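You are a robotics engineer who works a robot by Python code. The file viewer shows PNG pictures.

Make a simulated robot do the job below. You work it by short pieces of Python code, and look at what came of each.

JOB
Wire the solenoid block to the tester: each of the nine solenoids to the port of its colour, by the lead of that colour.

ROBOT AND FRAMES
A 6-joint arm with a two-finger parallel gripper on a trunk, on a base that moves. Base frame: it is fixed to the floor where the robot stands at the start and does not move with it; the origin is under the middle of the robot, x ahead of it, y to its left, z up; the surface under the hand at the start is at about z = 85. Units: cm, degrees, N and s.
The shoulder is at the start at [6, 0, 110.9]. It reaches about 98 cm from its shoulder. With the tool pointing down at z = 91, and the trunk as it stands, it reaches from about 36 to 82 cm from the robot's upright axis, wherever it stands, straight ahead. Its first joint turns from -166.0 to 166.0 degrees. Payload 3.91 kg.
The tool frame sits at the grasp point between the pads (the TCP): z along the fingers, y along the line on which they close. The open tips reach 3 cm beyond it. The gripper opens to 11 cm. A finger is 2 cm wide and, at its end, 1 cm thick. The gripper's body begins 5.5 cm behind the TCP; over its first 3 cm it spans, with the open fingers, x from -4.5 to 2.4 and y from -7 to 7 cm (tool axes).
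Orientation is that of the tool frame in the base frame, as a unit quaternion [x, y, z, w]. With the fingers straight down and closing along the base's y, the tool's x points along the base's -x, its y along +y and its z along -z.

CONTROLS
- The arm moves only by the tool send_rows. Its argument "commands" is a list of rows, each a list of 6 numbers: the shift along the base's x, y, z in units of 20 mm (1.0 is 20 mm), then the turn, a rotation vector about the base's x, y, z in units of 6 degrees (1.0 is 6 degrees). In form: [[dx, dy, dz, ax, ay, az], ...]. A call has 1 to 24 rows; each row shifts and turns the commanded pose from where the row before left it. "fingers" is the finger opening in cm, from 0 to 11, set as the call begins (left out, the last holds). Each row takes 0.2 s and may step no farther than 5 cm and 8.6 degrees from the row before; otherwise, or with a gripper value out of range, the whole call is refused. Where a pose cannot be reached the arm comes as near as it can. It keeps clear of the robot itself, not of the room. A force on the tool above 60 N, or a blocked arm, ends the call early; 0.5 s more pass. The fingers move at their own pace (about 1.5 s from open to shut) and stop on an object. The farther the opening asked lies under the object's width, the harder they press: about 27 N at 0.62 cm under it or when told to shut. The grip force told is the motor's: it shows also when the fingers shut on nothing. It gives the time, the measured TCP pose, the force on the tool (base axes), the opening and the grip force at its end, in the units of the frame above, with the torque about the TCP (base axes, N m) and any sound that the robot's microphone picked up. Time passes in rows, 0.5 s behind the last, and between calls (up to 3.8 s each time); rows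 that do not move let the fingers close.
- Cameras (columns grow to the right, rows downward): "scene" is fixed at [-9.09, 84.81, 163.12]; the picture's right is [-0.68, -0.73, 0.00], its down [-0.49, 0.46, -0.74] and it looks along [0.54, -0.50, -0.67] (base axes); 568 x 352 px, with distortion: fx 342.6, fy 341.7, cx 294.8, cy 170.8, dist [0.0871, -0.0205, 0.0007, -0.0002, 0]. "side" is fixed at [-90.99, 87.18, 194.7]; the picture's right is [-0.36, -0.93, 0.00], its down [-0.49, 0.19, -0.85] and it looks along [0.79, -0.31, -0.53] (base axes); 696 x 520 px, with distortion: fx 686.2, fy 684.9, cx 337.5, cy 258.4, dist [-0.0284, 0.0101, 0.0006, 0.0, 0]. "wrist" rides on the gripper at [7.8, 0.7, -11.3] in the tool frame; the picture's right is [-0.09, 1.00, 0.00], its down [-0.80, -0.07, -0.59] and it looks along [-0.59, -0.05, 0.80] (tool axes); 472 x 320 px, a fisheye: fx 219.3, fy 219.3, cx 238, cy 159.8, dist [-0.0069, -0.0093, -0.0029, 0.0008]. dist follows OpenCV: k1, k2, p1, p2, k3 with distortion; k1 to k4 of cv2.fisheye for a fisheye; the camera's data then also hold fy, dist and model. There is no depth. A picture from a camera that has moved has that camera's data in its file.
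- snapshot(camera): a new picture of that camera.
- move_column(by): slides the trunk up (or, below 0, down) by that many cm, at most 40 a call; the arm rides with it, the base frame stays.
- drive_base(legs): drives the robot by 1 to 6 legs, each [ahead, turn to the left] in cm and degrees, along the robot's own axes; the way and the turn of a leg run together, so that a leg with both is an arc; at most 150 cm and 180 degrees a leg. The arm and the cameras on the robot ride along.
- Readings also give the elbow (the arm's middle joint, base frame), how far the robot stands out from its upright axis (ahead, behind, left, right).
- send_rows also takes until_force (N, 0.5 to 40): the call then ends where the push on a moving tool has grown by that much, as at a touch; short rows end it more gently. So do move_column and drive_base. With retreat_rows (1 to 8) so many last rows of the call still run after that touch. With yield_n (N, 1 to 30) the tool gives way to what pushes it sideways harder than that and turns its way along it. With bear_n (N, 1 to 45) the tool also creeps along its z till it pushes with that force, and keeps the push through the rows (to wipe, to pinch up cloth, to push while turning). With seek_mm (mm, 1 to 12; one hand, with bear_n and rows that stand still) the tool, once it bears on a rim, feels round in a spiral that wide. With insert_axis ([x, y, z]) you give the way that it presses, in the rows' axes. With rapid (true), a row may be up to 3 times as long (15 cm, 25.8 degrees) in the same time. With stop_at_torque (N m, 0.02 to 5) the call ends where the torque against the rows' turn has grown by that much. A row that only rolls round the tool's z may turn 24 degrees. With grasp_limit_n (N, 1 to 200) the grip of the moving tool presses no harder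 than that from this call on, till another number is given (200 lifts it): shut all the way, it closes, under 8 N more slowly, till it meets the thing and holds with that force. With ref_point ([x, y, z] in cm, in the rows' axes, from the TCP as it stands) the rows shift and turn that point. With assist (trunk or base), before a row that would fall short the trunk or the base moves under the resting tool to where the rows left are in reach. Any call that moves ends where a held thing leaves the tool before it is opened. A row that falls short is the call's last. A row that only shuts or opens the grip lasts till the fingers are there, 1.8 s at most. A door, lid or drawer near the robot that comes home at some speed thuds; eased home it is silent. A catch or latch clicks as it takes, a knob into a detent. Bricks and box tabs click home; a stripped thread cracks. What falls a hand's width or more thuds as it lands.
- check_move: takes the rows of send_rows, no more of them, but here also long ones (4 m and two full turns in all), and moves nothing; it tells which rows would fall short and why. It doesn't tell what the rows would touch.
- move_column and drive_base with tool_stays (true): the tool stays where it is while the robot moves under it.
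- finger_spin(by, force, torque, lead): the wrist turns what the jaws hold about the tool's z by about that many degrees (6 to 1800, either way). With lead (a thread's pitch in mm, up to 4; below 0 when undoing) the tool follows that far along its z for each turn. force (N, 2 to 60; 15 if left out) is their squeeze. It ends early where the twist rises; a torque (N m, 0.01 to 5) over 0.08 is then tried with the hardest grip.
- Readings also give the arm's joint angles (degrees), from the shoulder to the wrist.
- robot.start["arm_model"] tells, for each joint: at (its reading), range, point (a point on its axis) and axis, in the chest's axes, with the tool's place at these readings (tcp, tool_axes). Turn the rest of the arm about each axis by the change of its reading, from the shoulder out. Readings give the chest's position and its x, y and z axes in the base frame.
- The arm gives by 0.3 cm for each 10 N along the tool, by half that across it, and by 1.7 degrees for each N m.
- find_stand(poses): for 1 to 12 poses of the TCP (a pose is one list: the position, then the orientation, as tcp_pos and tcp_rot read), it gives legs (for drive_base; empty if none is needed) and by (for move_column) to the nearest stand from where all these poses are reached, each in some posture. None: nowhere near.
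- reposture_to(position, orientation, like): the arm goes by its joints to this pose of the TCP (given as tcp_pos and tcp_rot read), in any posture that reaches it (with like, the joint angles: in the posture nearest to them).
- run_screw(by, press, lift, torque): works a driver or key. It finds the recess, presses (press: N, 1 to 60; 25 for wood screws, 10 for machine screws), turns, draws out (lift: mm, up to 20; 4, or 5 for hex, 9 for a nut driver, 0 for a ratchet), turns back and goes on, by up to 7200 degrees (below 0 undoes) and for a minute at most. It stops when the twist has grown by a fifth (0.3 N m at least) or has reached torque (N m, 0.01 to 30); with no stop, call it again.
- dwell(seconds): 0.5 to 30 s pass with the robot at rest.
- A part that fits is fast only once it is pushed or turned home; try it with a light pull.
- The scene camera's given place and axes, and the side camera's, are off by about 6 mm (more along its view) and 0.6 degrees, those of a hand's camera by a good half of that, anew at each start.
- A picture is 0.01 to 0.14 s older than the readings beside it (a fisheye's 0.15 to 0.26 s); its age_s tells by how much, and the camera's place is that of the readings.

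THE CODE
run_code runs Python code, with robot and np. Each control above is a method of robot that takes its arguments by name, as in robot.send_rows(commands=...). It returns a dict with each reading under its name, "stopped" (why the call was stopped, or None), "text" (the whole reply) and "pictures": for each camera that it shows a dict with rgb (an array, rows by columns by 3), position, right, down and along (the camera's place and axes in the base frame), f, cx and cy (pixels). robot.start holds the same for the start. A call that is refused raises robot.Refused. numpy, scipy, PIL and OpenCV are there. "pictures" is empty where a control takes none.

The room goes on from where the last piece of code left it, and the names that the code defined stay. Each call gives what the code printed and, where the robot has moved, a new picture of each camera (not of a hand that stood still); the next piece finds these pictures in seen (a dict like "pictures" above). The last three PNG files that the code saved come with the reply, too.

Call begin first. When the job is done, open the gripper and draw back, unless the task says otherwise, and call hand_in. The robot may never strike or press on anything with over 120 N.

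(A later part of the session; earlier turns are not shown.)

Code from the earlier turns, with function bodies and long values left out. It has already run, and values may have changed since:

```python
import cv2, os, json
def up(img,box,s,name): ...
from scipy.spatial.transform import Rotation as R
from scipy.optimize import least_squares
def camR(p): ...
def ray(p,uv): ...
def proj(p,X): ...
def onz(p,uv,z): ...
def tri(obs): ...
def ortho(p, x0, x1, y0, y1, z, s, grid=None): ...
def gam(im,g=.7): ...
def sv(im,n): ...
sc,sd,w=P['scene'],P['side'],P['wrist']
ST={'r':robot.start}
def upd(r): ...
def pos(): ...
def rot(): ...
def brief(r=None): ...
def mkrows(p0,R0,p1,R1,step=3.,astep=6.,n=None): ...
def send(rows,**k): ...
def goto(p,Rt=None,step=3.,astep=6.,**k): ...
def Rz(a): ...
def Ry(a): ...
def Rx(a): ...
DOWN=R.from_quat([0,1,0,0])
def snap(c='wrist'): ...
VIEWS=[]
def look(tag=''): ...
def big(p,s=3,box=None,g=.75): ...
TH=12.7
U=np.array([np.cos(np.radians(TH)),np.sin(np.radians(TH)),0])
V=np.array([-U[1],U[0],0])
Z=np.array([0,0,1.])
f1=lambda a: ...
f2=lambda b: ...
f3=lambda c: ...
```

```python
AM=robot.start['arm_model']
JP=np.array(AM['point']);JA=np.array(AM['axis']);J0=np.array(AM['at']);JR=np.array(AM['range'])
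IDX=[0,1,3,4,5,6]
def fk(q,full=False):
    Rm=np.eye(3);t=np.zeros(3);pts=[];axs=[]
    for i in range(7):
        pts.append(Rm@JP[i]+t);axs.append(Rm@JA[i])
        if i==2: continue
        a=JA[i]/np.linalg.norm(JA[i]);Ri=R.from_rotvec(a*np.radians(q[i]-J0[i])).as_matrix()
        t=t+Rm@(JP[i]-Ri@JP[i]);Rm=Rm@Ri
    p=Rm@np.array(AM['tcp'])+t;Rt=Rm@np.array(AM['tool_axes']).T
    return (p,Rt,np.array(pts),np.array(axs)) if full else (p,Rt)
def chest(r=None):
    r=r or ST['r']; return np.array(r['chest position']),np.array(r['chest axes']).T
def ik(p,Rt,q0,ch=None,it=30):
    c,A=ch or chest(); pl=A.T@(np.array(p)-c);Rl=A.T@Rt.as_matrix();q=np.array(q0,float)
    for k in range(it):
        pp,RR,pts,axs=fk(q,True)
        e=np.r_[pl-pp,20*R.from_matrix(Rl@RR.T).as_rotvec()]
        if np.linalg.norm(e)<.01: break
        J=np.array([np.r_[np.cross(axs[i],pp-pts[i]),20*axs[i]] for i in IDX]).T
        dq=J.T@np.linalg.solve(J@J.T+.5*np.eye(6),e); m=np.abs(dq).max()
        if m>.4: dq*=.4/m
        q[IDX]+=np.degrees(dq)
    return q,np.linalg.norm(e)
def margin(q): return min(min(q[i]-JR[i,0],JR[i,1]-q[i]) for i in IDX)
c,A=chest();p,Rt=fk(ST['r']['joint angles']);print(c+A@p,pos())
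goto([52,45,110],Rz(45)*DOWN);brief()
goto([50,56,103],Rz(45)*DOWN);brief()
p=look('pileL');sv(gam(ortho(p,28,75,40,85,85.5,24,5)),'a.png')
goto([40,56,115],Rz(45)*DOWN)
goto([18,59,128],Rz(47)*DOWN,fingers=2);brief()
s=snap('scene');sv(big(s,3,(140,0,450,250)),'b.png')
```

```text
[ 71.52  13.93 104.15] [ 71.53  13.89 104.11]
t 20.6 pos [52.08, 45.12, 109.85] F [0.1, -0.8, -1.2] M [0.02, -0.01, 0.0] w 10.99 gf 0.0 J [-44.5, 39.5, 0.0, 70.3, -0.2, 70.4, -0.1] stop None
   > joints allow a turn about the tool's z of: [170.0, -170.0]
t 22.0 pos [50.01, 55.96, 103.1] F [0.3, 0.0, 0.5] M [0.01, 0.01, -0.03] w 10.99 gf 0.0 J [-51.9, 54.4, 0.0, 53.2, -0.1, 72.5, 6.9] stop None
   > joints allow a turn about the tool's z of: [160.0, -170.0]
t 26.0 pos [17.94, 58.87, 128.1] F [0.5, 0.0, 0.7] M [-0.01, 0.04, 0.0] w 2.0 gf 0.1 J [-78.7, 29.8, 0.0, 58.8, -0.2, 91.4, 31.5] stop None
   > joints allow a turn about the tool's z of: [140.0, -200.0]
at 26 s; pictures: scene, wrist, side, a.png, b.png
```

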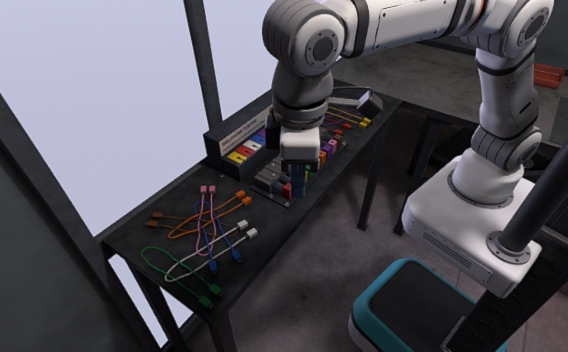

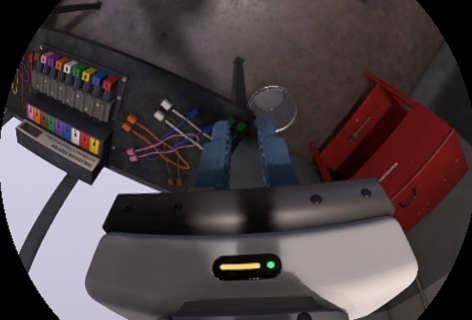

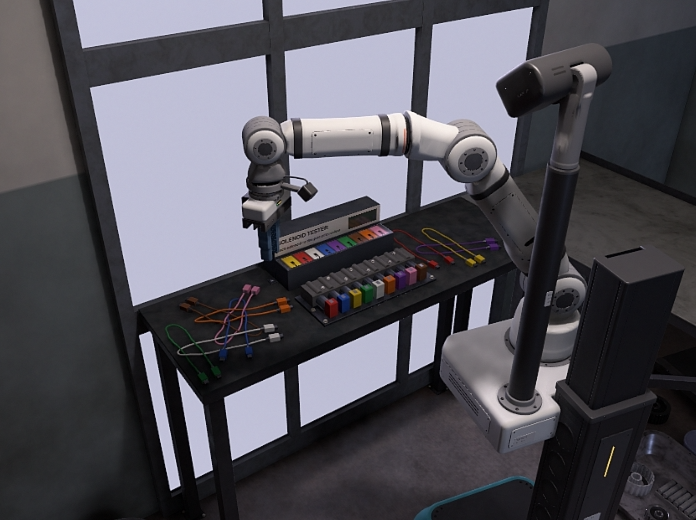

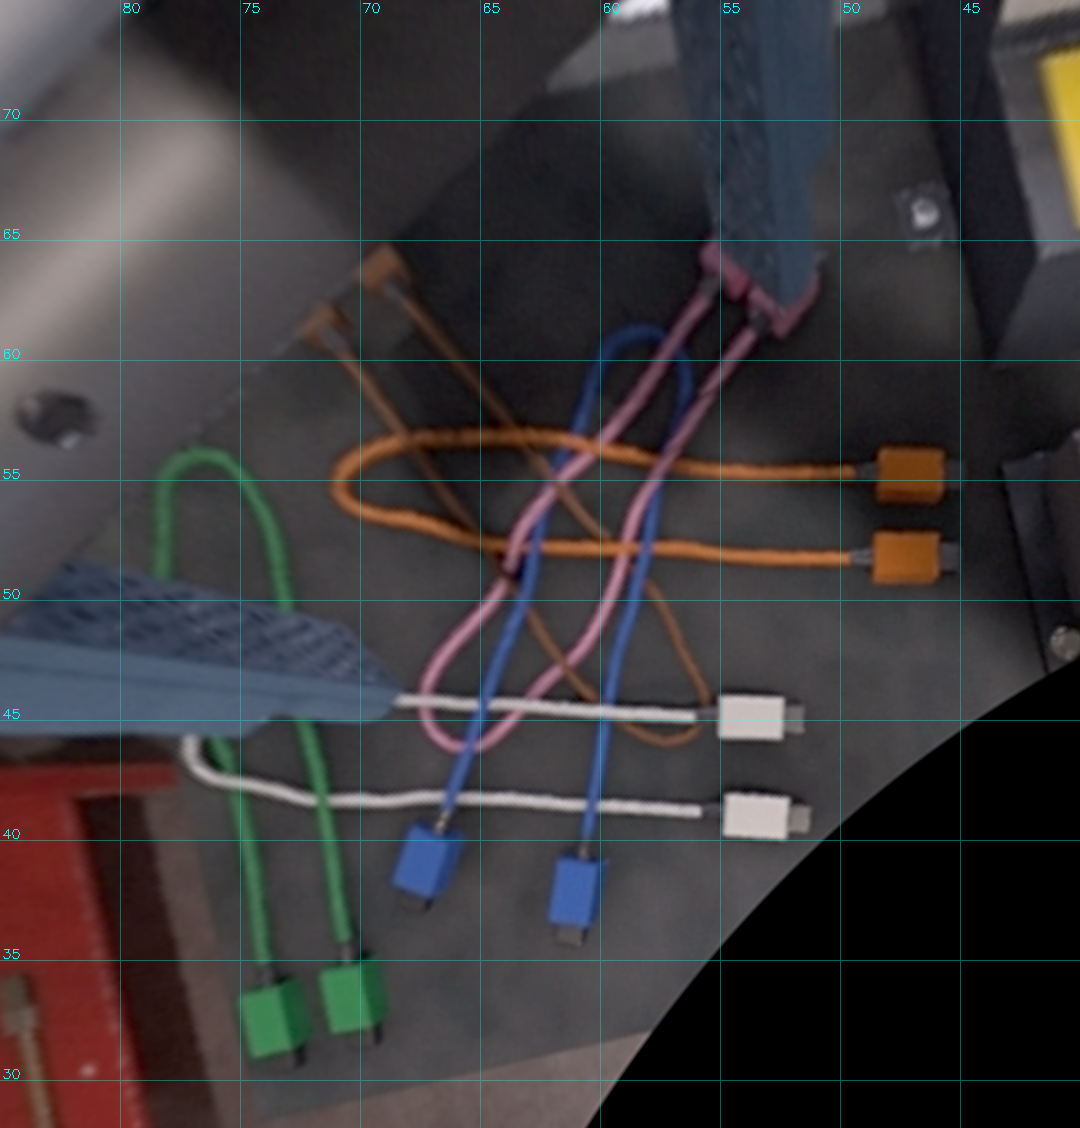

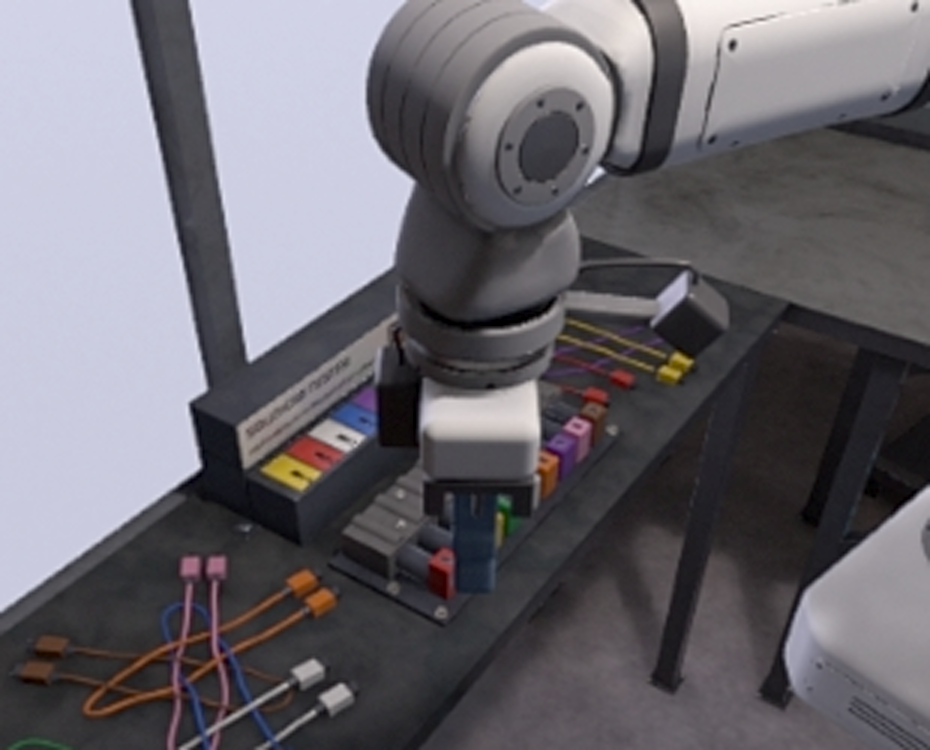

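```python
tp=np.array([15,60,126.]);yv=sc['position']-(tp+5*Z);yv/=np.linalg.norm(yv)
zv=-Z-(-Z@yv)*yv;zv/=np.linalg.norm(zv);Rt=R.from_matrix(np.c_[np.cross(yv,zv),yv,zv])
print(ik(tp,Rt,ST['r']['joint angles']))
print(robot.check_move(commands=mkrows(pos(),rot(),tp,Rt))['text'])
goto(tp,Rt);brief()
s=snap('scene')
def planeview(p,O,ex,ey,xr,yr,s,grid=1):
    xs=xr[0]+(np.arange(int((xr[1]-xr[0])*s))+.5)/s;ys=yr[0]+(np.arange(int((yr[1]-yr[0])*s))+.5)/s
    X,Y=np.meshgrid(xs,ys);Pn=O+X.reshape(-1,1)*ex+Y.reshape(-1,1)*ey
    uv=proj(p,Pn).astype(np.float32).reshape(*X.shape,2)
    im=gam(cv2.remap(p['rgb'],uv[...,0],uv[...,1],cv2.INTER_CUBIC),.75)
    if grid:
        ov=im.copy()
        for x in np.arange(np.ceil(xr[0]/grid)*grid,xr[1],grid):
            c=int(round((x-xr[0])*s-.5));cv2.line(ov,(c,0),(c,im.shape[0]),(0,255,255),1)
            for o in(im,ov):cv2.putText(o,'%g'%x,(c+2,12),0,.4,(0,255,255),1)
        for y in np.arange(np.ceil(yr[0]/grid)*grid,yr[1],grid):
            c=int(round((y-yr[0])*s-.5));cv2.line(ov,(0,c),(im.shape[1],c),(0,255,255),1)
            for o in(im,ov):cv2.putText(o,'%g'%y,(2,c-2),0,.4,(0,255,255),1)
        im=cv2.addWeighted(im,.8,ov,.2,0)
    return im
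M=rot().as_matrix();sv(planeview(s,pos(),M[:,0],M[:,2],(-9,13),(-27,6),28,2),'a.png')
```

```text
(array([-69.52,  19.24,   0.  ,  86.54,  44.5 ,  61.33,   7.66]), np.float64(0.0002675619685078089))
every row is in reach
t 28.0 pos [15.05, 60.24, 125.96] F [-0.2, 0.5, -0.8] M [0.0, 0.04, 0.03] w 2.0 gf 0.0 J [-69.4, 19.5, 0.0, 86.2, 44.7, 61.5, 7.9] stop None
   > joints allow a turn about the tool's z of: [160.0, -180.0]
at 28 s; pictures: scene, wrist, side, a.png
```

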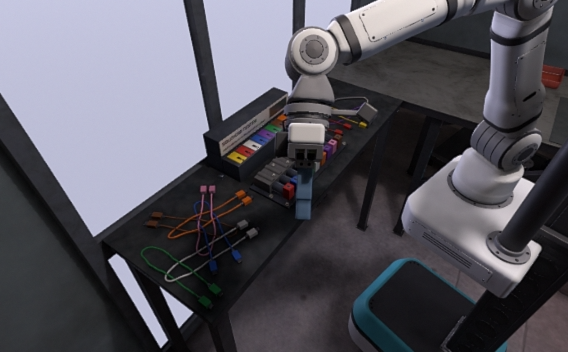

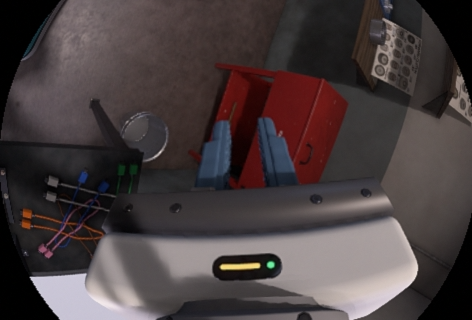

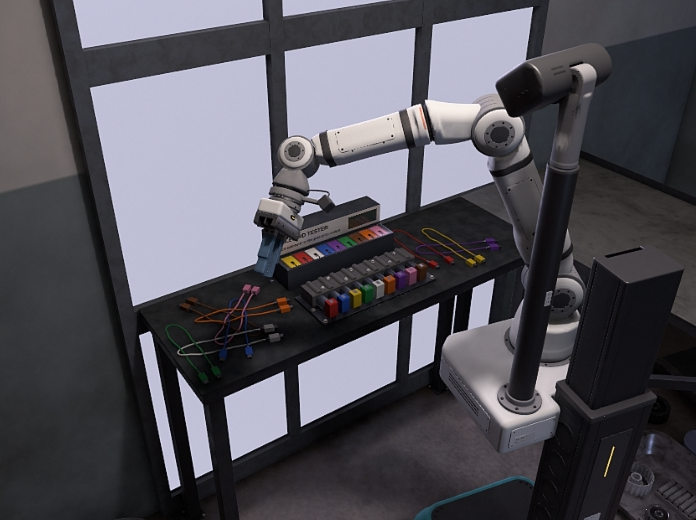

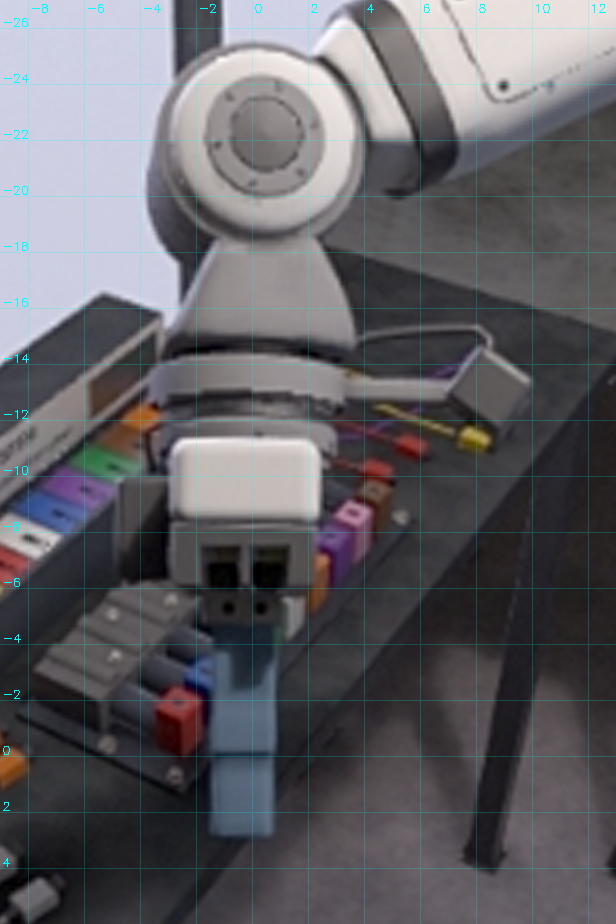

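```python
goto([30,30,128],Rz(40)*DOWN)
goto([36,0,126],DOWN);print(ST['r']['text'])
r=upd(robot.drive_base(legs=[[0,88],[17,0],[0,-75.3]]));print(r['text'])
```

```text
time: 33.5
tcp_pos: [35.81, -0.06, 125.49]
tcp_rot: [-0.001, 1.0, 0.003, 0.0]
wrist_force: [-0.4, -1.2, 0.7]
moment: [0.02, 0.01, 0.0]
width: 2.0
grasp_force: 0.0
joint angles: [0.2, -15.7, 0.0, 118.3, 0.3, 77.3, -0.4]
elbow: [-1.2, 0.26, 150.38]
joints allow a turn about the tool's z of: [170.0, -170.0]
trunk travel left (down, up): [-53.4, 7.6]
robot x, y, heading: [-0.05, 0.15, 0.2]
stands out: [40.3, 26.0, 26.6, 26.3]
chest position: [0.04, -0.01, 110.91]
chest axes: [[1.0, 0.0, 0.0], [0.0, 1.0, -0.0001], [0.0, 0.0001, 1.0]]
time: 42.9
tcp_pos: [35.66, 24.22, 125.5]
tcp_rot: [-0.103, 0.995, 0.0, 0.0]
wrist_force: [0.3, 0.6, 0.8]
moment: [-0.03, -0.02, 0.0]
width: 2.0
grasp_force: 0.1
joint angles: [-0.1, -15.6, 0.0, 118.3, 0.0, 77.4, -0.1]
elbow: [-0.29, 16.86, 150.46]
trunk travel left (down, up): [-53.4, 7.6]
robot x, y, heading: [0.58, 16.74, 11.5]
stands out: [40.3, 26.0, 26.6, 26.3]
chest position: [0.57, 16.87, 110.83]
chest axes: [[0.9793, 0.2024, -0.0001], [-0.2024, 0.9793, -0.0002], [0.0, 0.0002, 1.0]]
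at 43 s; pictures: scene, wrist, side
```

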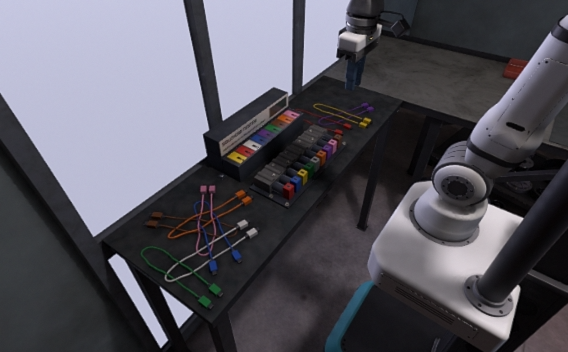

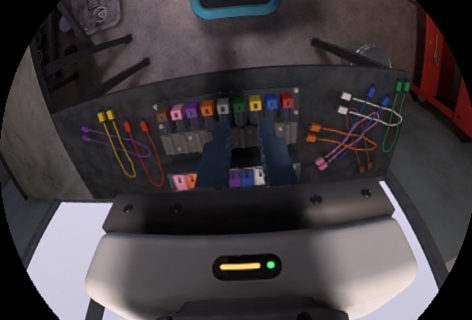

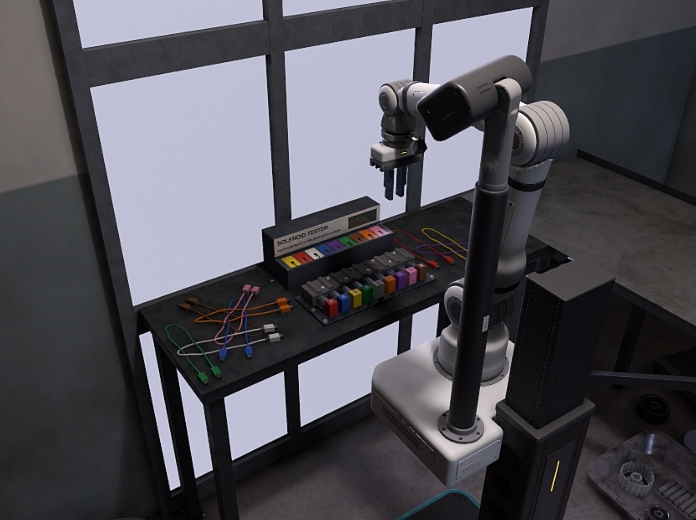

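```python
goto([45,24,115],Rz(TH)*DOWN,fingers=6);brief()
for i in range(3): r=send([[0]*6]);print(r['tcp_pos'],r['tcp_rot'],r['joint angles'])
for i in range(3):
    r=send([[1,0,0,0,0,0]]*2);print(r['tcp_pos'],r['tcp_rot'],r['joint angles'])
    r=send([[-1,0,0,0,0,0]]*2);print(r['tcp_pos'],r['tcp_rot'],r['joint angles'])
    r=upd(robot.dwell(seconds=.5));print(' d',r['tcp_pos'],r['tcp_rot'],r['joint angles'])
p=snap();print(p['position'],pos()+rot().apply([7.8,.7,-11.3]),camR(p)@rot().as_matrix())
print(robot.snapshot(camera='wrist').keys())
```

```text
t 44.3 pos [44.89, 24.17, 115.13] F [0.5, -0.3, 0.5] M [0.02, 0.01, -0.03] w 6.03 gf 0.0 J [2.8, 1.7, 0.0, 118.1, 0.0, 60.3, -3.5] stop None
   > joints allow a turn about the tool's z of: [170.0, -160.0]
[44.93, 24.08, 115.14] [-0.112, 0.994, 0.0, -0.001] [2.9, 1.7, 0.0, 118.3, 0.0, 60.2, -4.1]
[44.94, 24.09, 115.14] [-0.112, 0.994, 0.0, -0.001] [2.9, 1.7, 0.0, 118.3, 0.0, 60.2, -4.1]
[44.94, 24.09, 115.14] [-0.111, 0.994, 0.0, -0.001] [2.9, 1.7, 0.0, 118.3, 0.0, 60.2, -4.1]
[48.94, 24.01, 115.05] [-0.111, 0.994, 0.0, -0.001] [3.8, 7.2, 0.0, 111.7, 0.0, 61.2, -4.9]
[45.16, 24.01, 114.92] [-0.112, 0.994, 0.0, 0.0] [2.9, 1.8, 0.0, 118.3, 0.0, 59.9, -4.1]
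 d [45.19, 24.03, 114.93] [-0.111, 0.994, 0.0, -0.001] [3.0, 1.9, 0.0, 118.2, 0.0, 60.0, -4.1]
[48.88, 23.98, 115.02] [-0.111, 0.994, 0.0, -0.001] [3.8, 7.1, 0.0, 111.9, 0.0, 61.2, -5.0]
[44.87, 24.06, 115.07] [-0.112, 0.994, -0.001, 0.0] [2.9, 1.7, 0.0, 118.3, -0.1, 60.0, -4.1]
 d [44.88, 24.06, 115.08] [-0.111, 0.994, 0.0, -0.001] [2.9, 1.8, 0.0, 118.3, 0.0, 60.1, -4.1]
[48.93, 24.05, 115.15] [-0.111, 0.994, 0.0, -0.001] [3.8, 7.2, 0.0, 111.6, 0.0, 61.4, -4.9]
[44.86, 23.99, 115.14] [-0.112, 0.994, 0.0, 0.0] [3.1, 1.7, 0.0, 118.3, 0.0, 60.1, -4.3]
 d [44.9, 24.0, 115.1] [-0.111, 0.994, 0.0, -0.001] [3.1, 1.8, 0.0, 118.2, 0.0, 60.1, -4.3]
[ 37.19  22.86 126.67] [ 37.16  22.96 126.42] [[-0.09  1.   -0.  ]
 [-0.8  -0.07 -0.59]
 [-0.59 -0.05  0.8 ]]
dict_keys(['stopped', 'text', 'taken', 'pictures'])
at 52 s; pictures: scene, wrist, side
```

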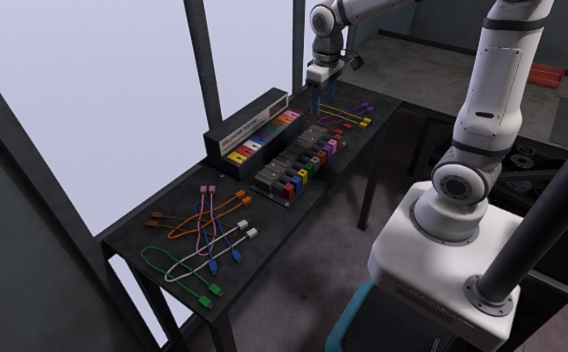

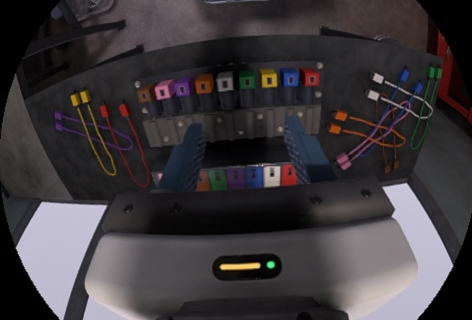

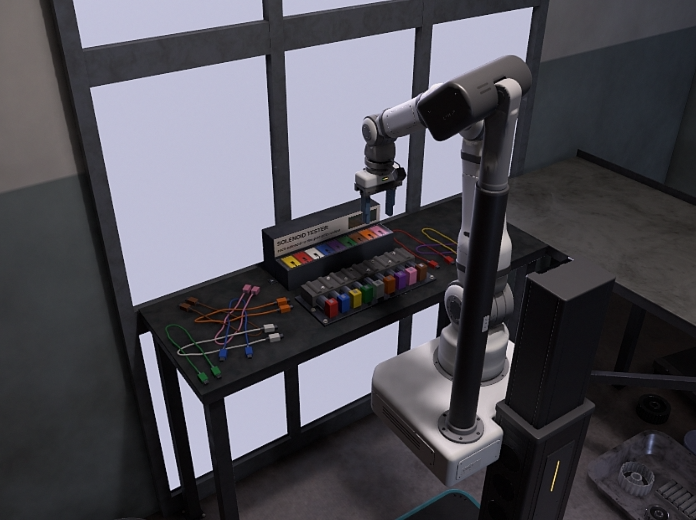

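```python
C={'p':np.array([44.95,24.03,115.07]),'R':rot(),'n':6}
def pos(): return C['p'].copy()
def rot(): return C['R']
def mpos(): return np.array(ST['r']['tcp_pos'],float)
def mrot(): return R.from_quat(ST['r']['tcp_rot'])
def resync(): C.update(p=mpos(),R=mrot(),n=1)
LOG=[]
def send(rows,quiet=False,**k):
    special=any(x in k for x in('bear_n','yield_n','seek_mm','assist','ref_point'))
    for i in range(0,len(rows),24):
        ch=rows[i:i+24]
        r=upd(robot.send_rows(commands=ch,**k))
        for w_ in ch:
            C['p']=C['p']+2*np.array(w_[:3]);C['R']=R.from_rotvec(np.radians(6*np.array(w_[3:])))*C['R']
        if r['stopped']: break
    e=mpos()-C['p'];er=(mrot()*C['R'].inv()).as_rotvec()
    LOG.append((e,np.degrees(er)))
    if r['stopped'] or special: resync()
    elif np.linalg.norm(e)>.6 or np.degrees(np.linalg.norm(er))>1.5:
        print('!! off',e,np.degrees(er),r['wrist_force']);resync()
    elif np.linalg.norm(r['wrist_force'])<3:
        C['n']+=1;g=max(1/C['n'],.1);C['p']=C['p']+g*e;C['R']=R.from_rotvec(g*er)*C['R']
    if r['stopped'] and not quiet: print('STOP:',r['stopped'])
    return r
ZR=[0.]*6
def goto(p,Rt=None,step=3.,astep=6.,hold=1,**k):
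    return send(mkrows(pos(),rot(),p,Rt if Rt is not None else rot(),step,astep)+[ZR]*hold,**k)
def brief(r=None):
    r=r or ST['r']
    print('t',r['time'],'pos',r['tcp_pos'],'F',r['wrist_force'],'w',r['width'],'gf',r['grasp_force'],'J',r['joint angles'],'stop',r['stopped'])
    for l in r['text'].split('\n'):
        if not any(l.startswith(k) for k in ('time','tcp_','wrist_force','moment','width','grasp_force','joint angles','elbow','trunk travel','robot x','stands out','chest','at ','joints allow')): print('   >',l)
def frame(z,x):
    z=np.array(z,float);z/=np.linalg.norm(z);x=np.array(x,float);x=x-(x@z)*z;x/=np.linalg.norm(x)
    return R.from_matrix(np.c_[x,np.cross(z,x),z])
def Rins(s,b=30):
    b=np.radians(b);return frame(-np.cos(b)*Z-s*np.sin(b)*V,s*np.cos(b)*V-np.sin(b)*Z)
S0=np.array([48.3,21.4,0])
def uvz(u,v,z): return S0+u*U+v*V+z*Z
def touv(p): p=np.array(p,float);d=p-S0;return np.stack([d@U,d@V,p[...,2]],-1)
RD=Rz(TH)*DOWN
n0=len(VIEWS)
goto(uvz(4,8,98),RD,fingers=11);look('c')
goto(uvz(4,-8,98),RD);look('c')
goto(uvz(2,-8,103),Rins(1,0));look('c')
goto(uvz(0,-8,101),Rins(1,30),fingers=4);look('c');brief()
goto(uvz(0,4,101));look('c')
goto(uvz(10,4,106));goto(uvz(17,4,106));look('c');brief()
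goto(uvz(17,-10,106));look('c')
goto(uvz(12,-5,108),RD);look('c')
goto(uvz(17,10,106),Rins(-1,30));look('c');brief()
goto(uvz(17,-4,106));look('c')
goto(uvz(6,-4,106));goto(uvz(0,-4,101));look('c');brief()
goto(uvz(0,8,101));look('c')
goto(uvz(0,0,108),RD)
print(np.std([l[0] for l in LOG],0),np.std([l[1] for l in LOG],0),np.mean([l[0] for l in LOG],0))
sv(np.vstack([np.hstack([gam(VIEWS[n0+3*i+j]['rgb'][:220]) for j in range(3)]) for i in range(4)]),'a.png')
```

```text
t 61.2 pos [50.13, 13.45, 100.92] F [0.4, -0.2, -0.2] w 3.97 gf 0.1 J [4.3, 20.7, 0.0, 124.6, -47.5, 42.5, 123.0] stop None
t 65.4 pos [64.28, 29.11, 106.03] F [0.7, -0.2, -0.3] w 3.97 gf 0.0 J [-9.0, 35.9, 0.0, 87.9, -33.2, 65.1, 114.9] stop None
t 74.7 pos [62.93, 34.86, 106.05] F [0.1, 0.0, -0.2] w 3.97 gf 0.0 J [5.3, 35.4, 0.0, 88.7, 33.8, 63.9, -113.6] stop None
t 78.7 pos [49.15, 17.46, 100.96] F [-0.8, -0.1, -0.4] w 3.97 gf 0.0 J [25.2, 25.3, 0.0, 116.7, 32.6, 57.0, -138.7] stop None
[0.13 0.08 0.11] [0.13 0.09 0.14] [ 0.04 -0.03 -0.02]
at 84 s; pictures: scene, wrist, side, a.png
```

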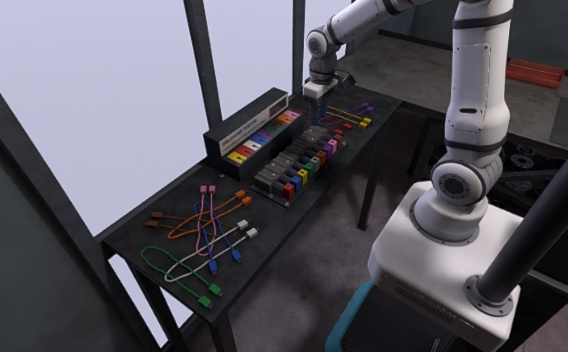

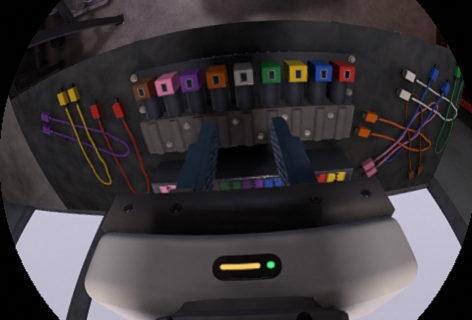

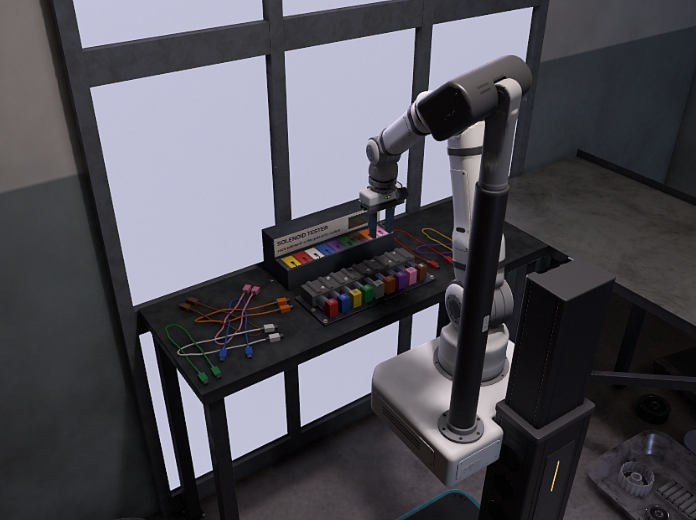

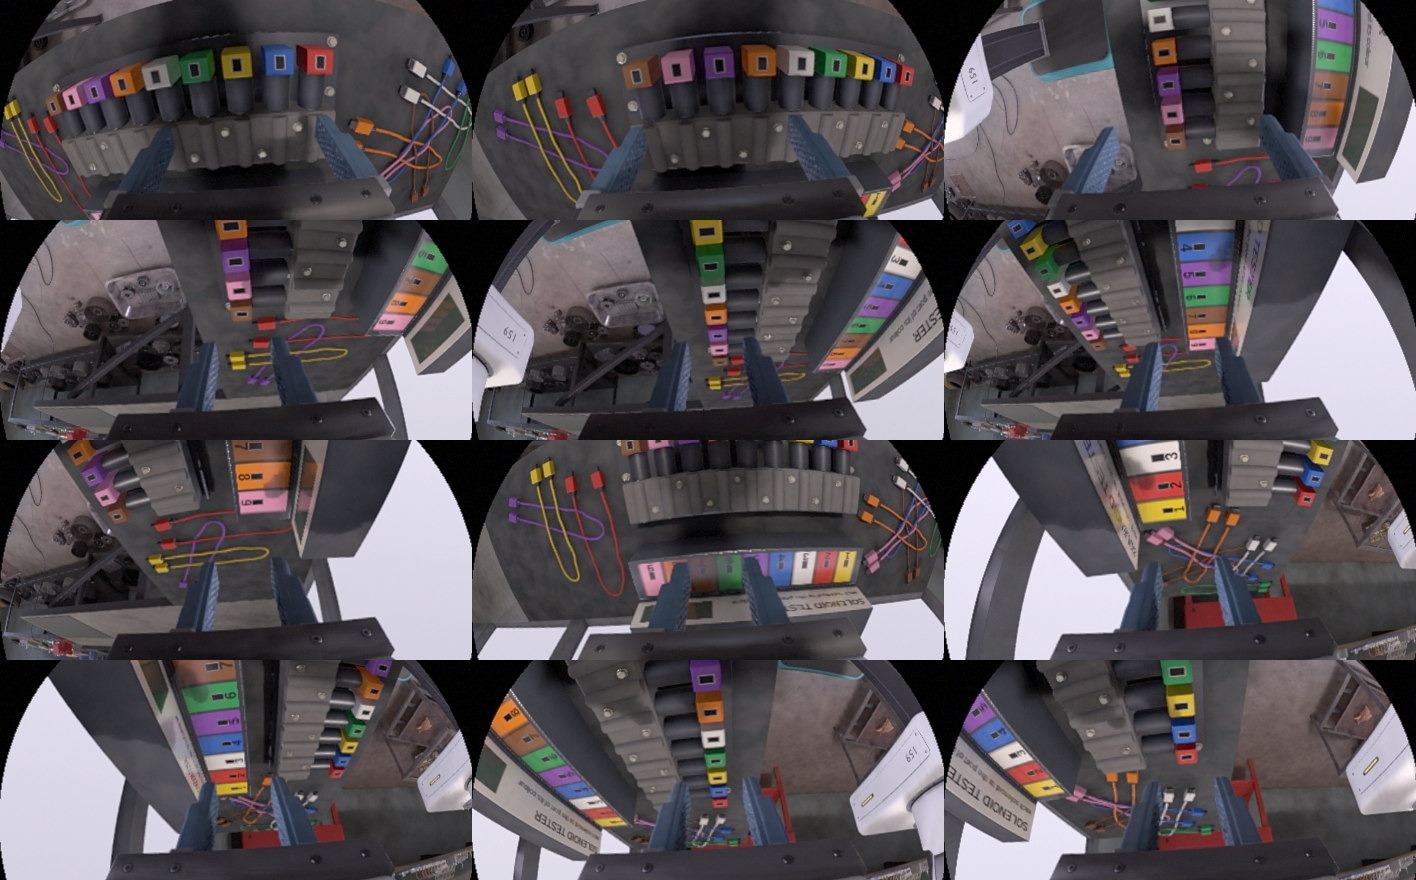

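```python
SOLC=['red','blue','yellow','green','white','orange','purple','pink','brown']
PORTC=['yellow','red','white','blue','purple','green','brown','orange','pink']
p0=VIEWS[0]
Rm0=R.from_matrix(np.mean([ (R.from_matrix(camR(v)@v['R'].as_matrix())).as_matrix() for v in VIEWS],0))  # tool->cam
HE={'t':np.array([7.8,.7,-11.3]),'R':Rm0}
def cam(v,he=None,dp=None,dr=None):
    he=he or HE;q=dict(v);Rt=v['R'];t=v['tcp']
    if dp is not None: t=t+dp;Rt=R.from_rotvec(dr)*Rt
    q['position']=t+Rt.apply(he['t']);M=(he['R']*Rt.inv()).as_matrix();q['right'],q['down'],q['along']=M
    return q
def patch(p,O,ex,ey,hx,hy,s):
    xs=(np.arange(int(2*hx*s)+1))/s-hx;ys=(np.arange(int(2*hy*s)+1))/s-hy
    X,Y=np.meshgrid(xs,ys);uv=proj(p,O+X.reshape(-1,1)*ex+Y.reshape(-1,1)*ey).astype(np.float32).reshape(*X.shape,2)
    return cv2.remap(p['rgb'],uv[...,0],uv[...,1],cv2.INTER_CUBIC),uv
SOL=np.array([uvz(0,3.8*(4-i),90.6) for i in range(9)]);PORT=np.array([uvz(18.4,4*(4-i),92.0) for i in range(9)])
print(tri([(cam(VIEWS[3]),(637/3-.33,238/3-.33)),(cam(VIEWS[4]),(939/3-.33,222/3-.33)),(cam(VIEWS[5]),(1190/3-.33,238/3-.33))]))
print(tri([(cam(VIEWS[3]),(446/3-.33,268/3-.33)),(cam(VIEWS[4]),(736/3-.33,228/3-.33)),(cam(VIEWS[5]),(1048/3-.33,226/3-.33))]))
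print(tri([(cam(VIEWS[0]),(1112/3-.33,213/3-.33)),(cam(VIEWS[1]),(733/3-.33,204/3-.33)),(cam(VIEWS[2]),(347/3-.33,271/3-.33))]))
rows=[]
for k in (1,4,7,8,11,12,17):
    v=cam(VIEWS[k]);S=SOL if k not in(4,12) else PORT
    rows.append(np.hstack([patch(v,s_,-V,-U,1.8,1.8,30)[0] for s_ in S]))
sv(gam(np.vstack(rows)),'a.png')
```

```text
(array([65.39, 33.8 , 91.5 ]), [array([-0.9, -0.6]), array([1.6, 1.1]), array([-0.8, -0.4])])
(array([67.05, 26.3 , 91.66]), [array([-1. , -0.5]), array([1.8, 1.1]), array([-0.8, -0.5])])
(array([48.28, 22.11, 89.97]), [array([ 0.2, -0.5]), array([-0.4,  0.3]), array([0.2, 0.2])])
at 84 s; pictures: a.png
```

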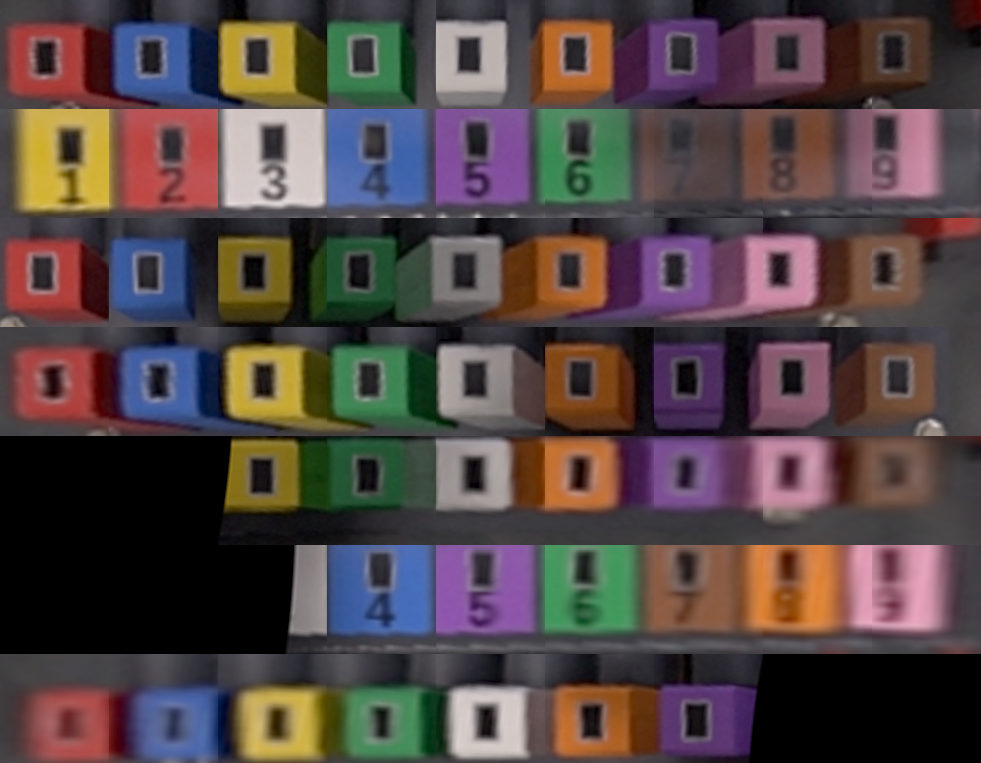

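```python
SS=20
def slot_t():
    t=np.full((int(1.8*SS)+1,int(1.4*SS)+1),.7,np.float32);cy,cx=t.shape[0]//2,t.shape[1]//2
    t[cy-14:cy+15,cx-10:cx+11]=.9;t[cy-11:cy+12,cx-7:cx+8]=.1
    return cv2.GaussianBlur(t,(0,0),1.6)
ST_T=slot_t()
def findslot(v,S,rng=.6):
    d=S-v['position'];dist=np.linalg.norm(d)
    if dist>32 or -d[2]/dist<.5: return None
    im,uv=patch(v,S,-V,-U,.7+rng,.9+rng,SS)
    if uv[...,0].min()<2 or uv[...,1].min()<0 or uv[...,0].max()>469 or uv[...,1].max()>185: return None
    g=im.max(2).astype(np.float32)
    m=cv2.matchTemplate(g,ST_T,cv2.TM_CCOEFF_NORMED);j,i=np.unravel_index(m.argmax(),m.shape)
    if m.max()<.72 or j in(0,m.shape[0]-1) or i in(0,m.shape[1]-1): return None
    di=.5*(m[j,i-1]-m[j,i+1])/(m[j,i-1]-2*m[j,i]+m[j,i+1]);dj=.5*(m[j-1,i]-m[j+1,i])/(m[j-1,i]-2*m[j,i]+m[j+1,i])
    X=S-V*(i+di-(m.shape[1]-1)/2)/SS-U*(j+dj-(m.shape[0]-1)/2)/SS
    return proj(v,X)[0]
def rows_of(x):
    out=[]
    for k in(0,1):
        c=x[5*k:5*k+3];th=np.radians(x[5*k+3]);pt=x[5*k+4]
        out.append(np.array([c+pt*(4-i)*np.array([-np.sin(th),np.cos(th),0]) for i in range(9)]))
    return np.vstack(out)
xr=np.array([48.3,22.0,90.0,12.7,3.7, 67.05,26.3,91.6,14.5,3.85])
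CV=[k for k in range(len(VIEWS)) if k!=6]
DP={k:np.zeros(6) for k in CV}
HE0=dict(HE)
for itn in range(3):
    SK=rows_of(xr);obs=[]
    for k in CV:
        v=cam(VIEWS[k],HE,DP[k][:3],DP[k][3:])
        for i in range(18):
            o=findslot(v,SK[i],.7 if itn==0 else .35)
            if o is not None: obs.append((k,i,o))
    def res(x):
        SK=rows_of(x);he={'t':HE0['t']+x[10:13],'R':R.from_rotvec(x[13:16])*HE0['R']};out=[x[10:13]/.4,x[13:16]/.008]
        for n,k in enumerate(CV):
            d=x[16+6*n:22+6*n];v=cam(VIEWS[k],he,d[:3],d[3:]);oo=[o for o in obs if o[0]==k]
            sp=.12 if k<7 else .05
            out+=[d[:3]/sp,d[3:]/.002]
            if oo: out.append(((proj(v,SK[[o[1] for o in oo]])-np.array([o[2] for o in oo]))/.3).ravel())
        return np.concatenate(out)
    x0=np.r_[xr,np.zeros(6+6*len(CV))] if itn==0 else sol.x
    sol=least_squares(res,x0,loss='soft_l1',x_scale='jac');x=sol.x;xr=x[:10]
    HE={'t':HE0['t']+x[10:13],'R':R.from_rotvec(x[13:16])*HE0['R']}
    for n,k in enumerate(CV): DP[k]=x[16+6*n:22+6*n]
    print(len(obs),'rms',np.sqrt(np.mean(sol.fun**2)),xr,x[10:13],np.degrees(x[13:16]))
for k in CV: print(k,sum(o[0]==k for o in obs),DP[k][:3],np.degrees(DP[k][3:]))
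cov=np.linalg.inv(sol.jac.T@sol.jac);print(np.sqrt(np.diag(cov))[:16].round(3).tolist())
SK=rows_of(xr)
for i in range(18):
    oo=[(cam(VIEWS[k],HE,DP[k][:3],DP[k][3:]),o) for k,j,o in obs if j==i]
    print(i,len(oo),np.mean([onz(v,o,SK[i,2])[0]-SK[i] for v,o in oo],0))
```

```text
107 rms 0.47449047506382624 [48.21 21.72 90.27 12.83  3.78 66.83 26.01 92.06 13.01  3.78] [ 0.2  -0.34 -0.14] [ 0.14  0.17 -0.13]
129 rms 0.5016002076332147 [48.21 21.69 90.26 12.88  3.77 66.83 26.   92.06 13.    3.78] [ 0.21 -0.33 -0.12] [ 0.14  0.17 -0.09]
129 rms 0.5018464716820491 [48.21 21.69 90.26 12.88  3.77 66.83 26.   92.06 13.    3.78] [ 0.21 -0.33 -0.12] [ 0.15  0.17 -0.09]
0 9 [-0.08  0.07  0.06] [0.05 0.02 0.01]
1 9 [ 0.08 -0.   -0.12] [ 0.06 -0.   -0.01]
2 9 [ 0.11 -0.12 -0.01] [-0.01 -0.01 -0.01]
3 7 [-0.1  -0.06 -0.06] [-0.01  0.01  0.01]
4 9 [-0.07  0.34  0.01] [ 0.11  0.03 -0.29]
5 7 [-0.17  0.17 -0.02] [0.01 0.02 0.06]
7 9 [0.   0.03 0.02] [-0.02 -0.    0.04]
8 9 [-0.04 -0.01 -0.01] [0.03 0.03 0.02]
9 10 [-0.03 -0.04 -0.06] [-0.05  0.09 -0.15]
10 6 [0.04 0.02 0.02] [ 0.03 -0.11 -0.02]
11 7 [-0.12 -0.16 -0.08] [-0.08  0.14 -0.07]
12 6 [ 0.03 -0.01 -0.  ] [-0.   -0.02  0.01]
13 5 [ 0.01  0.07 -0.03] [0.06 0.01 0.02]
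14 2 [ 0.01 -0.    0.01] [ 0.   -0.02 -0.01]
15 5 [ 0.03 -0.12 -0.01] [-0.05 -0.03  0.03]
16 5 [0.07 0.04 0.05] [ 0.08 -0.04 -0.  ]
17 8 [ 0.03 -0.03  0.05] [ 0.02 -0.07 -0.01]
18 7 [-0.05  0.04  0.04] [ 0.01 -0.02  0.09]
[0.031, 0.027, 0.102, 0.113, 0.01, 0.034, 0.04, 0.102, 0.122, 0.01, 0.062, 0.034, 0.092, 0.002, 0.002, 0.001]
0 6 [ 0.   -0.01  0.  ]
1 7 [ 0. -0.  0.]
2 9 [ 0. -0.  0.]
3 8 [0. 0. 0.]
4 8 [-0. -0.  0.]
5 10 [0. 0. 0.]
6 10 [-0. -0.  0.]
7 8 [0. 0. 0.]
8 7 [0. 0. 0.]
9 3 [-0.   -0.01  0.  ]
10 4 [-0. -0.  0.]
11 7 [0.02 0.   0.  ]
12 7 [ 0. -0.  0.]
13 8 [-0.01  0.    0.  ]
14 9 [-0. -0.  0.]
15 8 [0.01 0.   0.  ]
16 6 [ 0.01 -0.    0.  ]
17 4 [ 0. -0.  0.]
at 84 s; pictures: none, as the robot has not moved
```

```python
TH=12.95;U=np.array([np.cos(np.radians(TH)),np.sin(np.radians(TH)),0]);V=np.array([-U[1],U[0],0]);S0=np.array([48.21,21.69,0]);RD=Rz(TH)*DOWN
SOL={c:uvz(0,3.78*(4-i),90.26) for i,c in enumerate(SOLC)};PORT={c:uvz(19.11,.03+3.78*(4-i),92.06) for i,c in enumerate(PORTC)}
cv_=lambda k:cam(VIEWS[k],HE,DP[k][:3],DP[k][3:])
t3=lambda a,b:(a/3-.33,b/3-.33)
for nm,o in [('wall TL',[(3,948,403),(4,1232,395),(5,1386,394)]),('wall TR',[(3,120,488),(4,269,470),(5,560,436)]),('wall BL',[(3,930,327),(4,1160,326),(5,1339,335)]),('deck FL',[(3,927,149),(4,1174,172),(5,1334,210)]),('bolt',[(0,804,421),]),('man FL',[(1,1206,350),(2,935,345),(0,1360,364)]),('bolt2',[(0,1196,401),(1,927,405),(2,572,437)])]:
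    if len(o)>1: X,e=tri([(cv_(k),t3(a,b)) for k,a,b in o]);print(nm,touv(X),e)
def look(tag=''):
    p=dict(snap()); p['tcp']=pos(); p['R']=rot(); p['tag']=tag; p['w']=ST['r']['width']; p=cam(p);VIEWS.append(p); return p
goto(uvz(4,-32,106),RD,fingers=8)
goto(uvz(3,-33,92));a=look();brief()
goto(uvz(0,-32,92),R.from_rotvec(-V*np.radians(30))*RD);b=look();brief()
sv(np.vstack([big(a,4,(70,0,410,150)),big(b,4,(70,0,410,150))]),'a.png')
```

```text
wall TL [22.85 17.15 99.16] [array([0.8, 0. ]), array([-1.5, -0. ]), array([0.7, 0. ])]
wall TR [ 23.44 -18.22  98.26] [array([0., 0.]), array([-0.1, -0.3]), array([0.1, 0.3])]
wall BL [22.49 17.67 94.24] [array([-2.1, -0.7]), array([ 3.6, -0.1]), array([-1.5,  0.5])]
deck FL [16.46 18.42 91.78] [array([ 0.2, -0.3]), array([-0.4,  0.1]), array([0.2, 0.2])]
man FL [ 5.28 17.37 89.25] [array([-0.3, -1.2]), array([0.3, 3.4]), array([ 0.1, -1.3])]
bolt2 [ 6.85  5.68 89.9 ] [array([ 0.2, -0.1]), array([-0.3, -0. ]), array([0.2, 0.1])]
t 88.3 pos [58.51, -9.83, 92.1] F [-0.5, 0.4, 0.0] w 7.96 gf 0.1 J [40.1, 44.6, 0.0, 91.6, 0.3, 43.8, -41.8] stop None
t 90.0 pos [55.29, -9.57, 92.04] F [-0.3, -0.4, 0.3] w 7.96 gf 0.0 J [49.4, 37.9, 0.0, 112.5, 68.9, 24.6, -113.6] stop None
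at 90 s; pictures: scene, wrist, side, a.png
```

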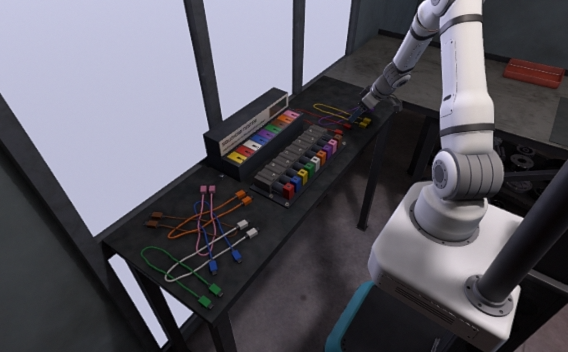

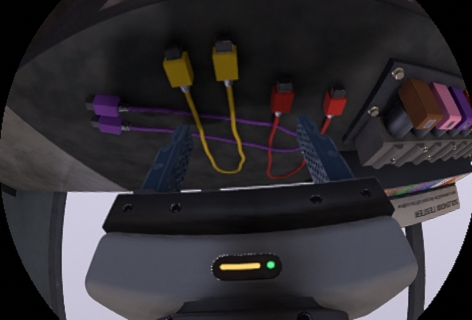

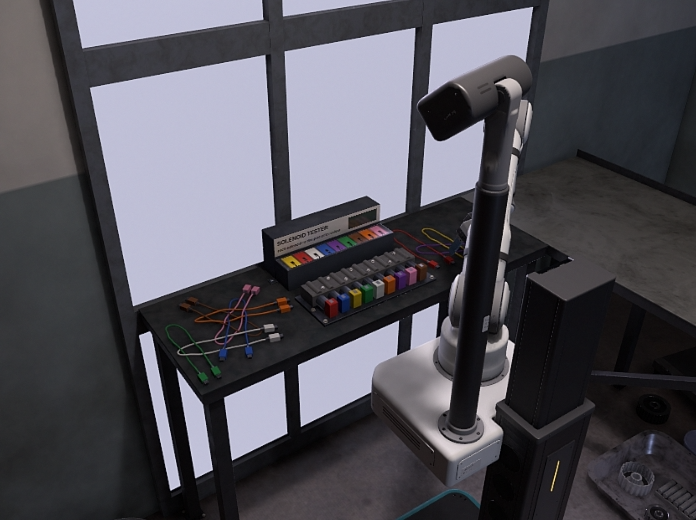

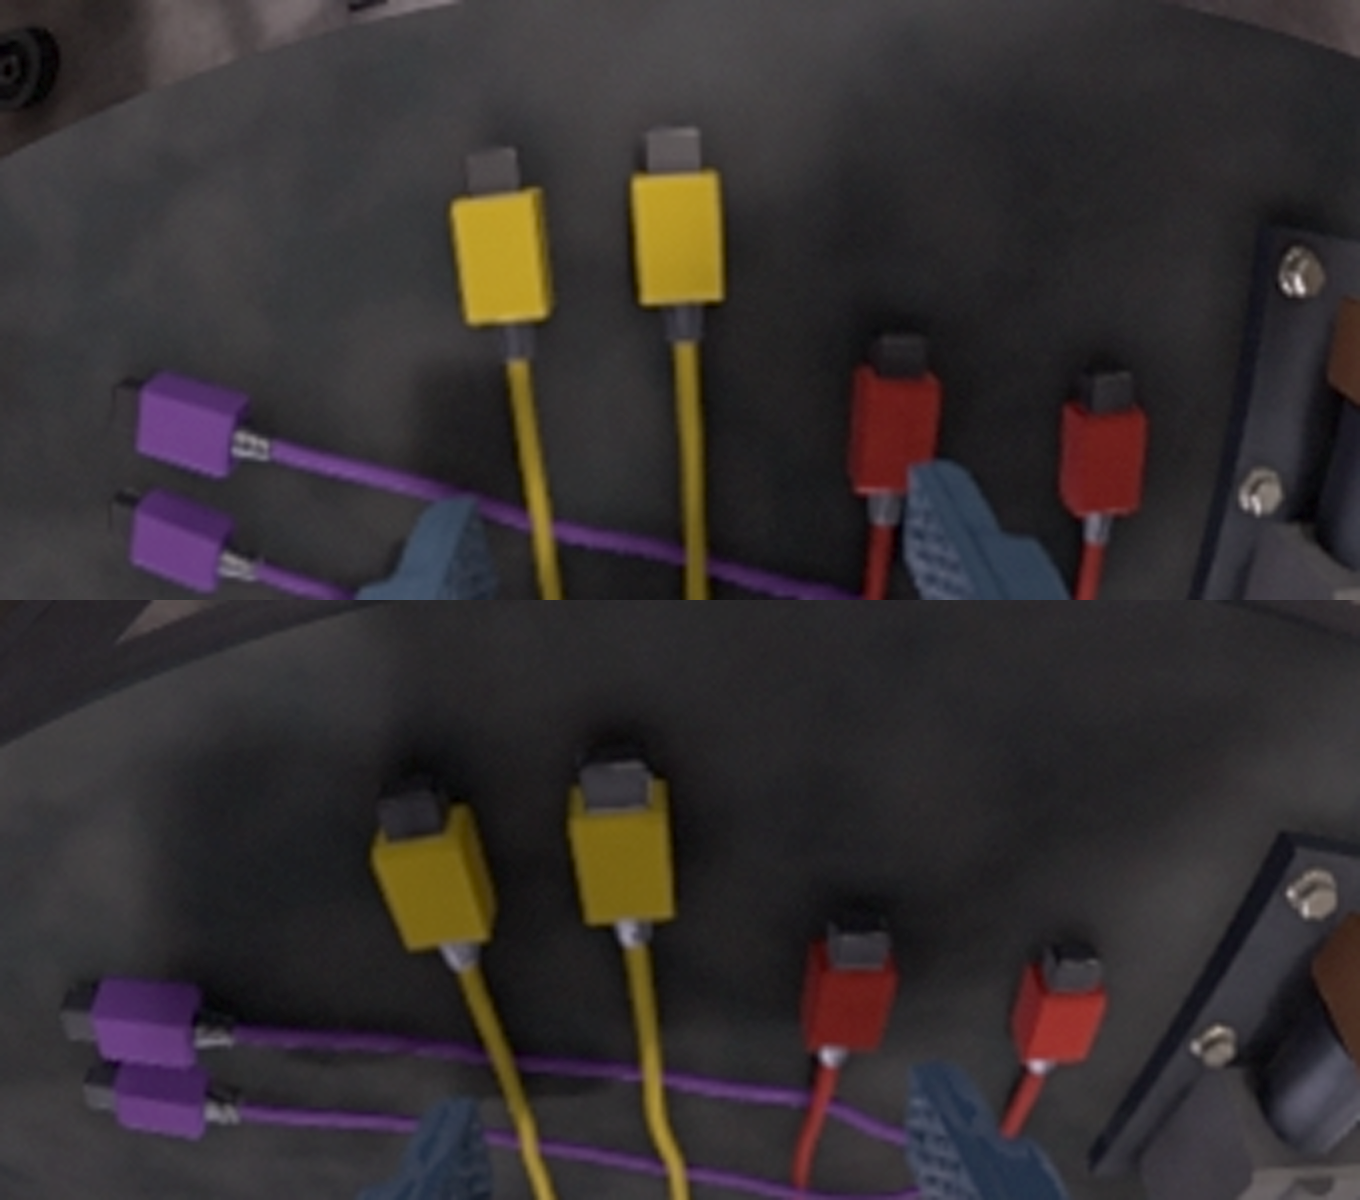

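```python
t4=lambda a_,b_:(70+a_/4-.375,b_/4-.375)
for o in [((632,174),(569,222)),((718,170),(668,218)),((724,301),(675,318)),((640,306),(587,324)),((451,201),(372,246)),((537,188),(459,230)),((549,318),(488,343)),((466,326),(410,350)),((1302,271),(1311,296)),((1261,492),(1214,445))]:
    X,e=tri([(a,t4(*o[0])),(b,t4(*o[1]))]);print(touv(X),e)
for z in (86.4,):
    print(touv(onz(a,[t4(632,174),t4(718,170),t4(724,301),t4(640,306)],z)))
    print(touv(onz(a,[t4(647,129),t4(700,128)],z-.4)))
print(touv(onz(b,[t4(572,183),t4(667,179)],85.05)))
goto(uvz(2,-32,100),RD)
goto(uvz(4,-33,97),Rins(1,10))
print(ik(uvz(3,-36,92),Rins(1,25),ST['r']['joint angles']))
```

```text
[ -3.25 -33.61  86.05] [array([-0., -0.]), array([ 0., -0.])]
[ -3.19 -31.97  86.16] [array([0.1, 0. ]), array([-0.1, -0. ])]
[ -0.43 -32.05  85.87] [array([0., 0.]), array([-0., -0.])]
[ -0.46 -33.75  85.82] [array([0., 0.]), array([-0.,  0.])]
[ -3.17 -37.26  85.71] [array([0.3, 0. ]), array([-0.3,  0. ])]
[ -3.17 -35.55  85.73] [array([-0.5, -0. ]), array([ 0.5, -0. ])]
[ -0.47 -35.65  86.03] [array([-0.6, -0. ]), array([ 0.6, -0. ])]
[ -0.5  -37.35  85.92] [array([0.3, 0. ]), array([-0.3,  0. ])]
[ -1.52 -18.24  86.06] [array([ 0.3, -0. ]), array([-0.3, -0.1])]
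[  4.56 -18.07  85.87] [array([ 0.4, -0. ]), array([-0.4, -0.1])]
[[ -3.28 -33.59  86.4 ]
 [ -3.22 -31.99  86.4 ]
 [ -0.57 -32.07  86.4 ]
 [ -0.61 -33.72  86.4 ]]
[[ -4.12 -33.24  86.  ]
 [ -4.05 -32.24  86.  ]]
[[ -3.35 -33.58  85.05]
 [ -3.21 -31.93  85.05]]
(array([ 35.4 ,  42.83,   0.  ,  99.62, -43.9 ,  29.26,  90.61]), np.float64(0.004970528606223073))
at 95 s; pictures: scene, wrist, side
```

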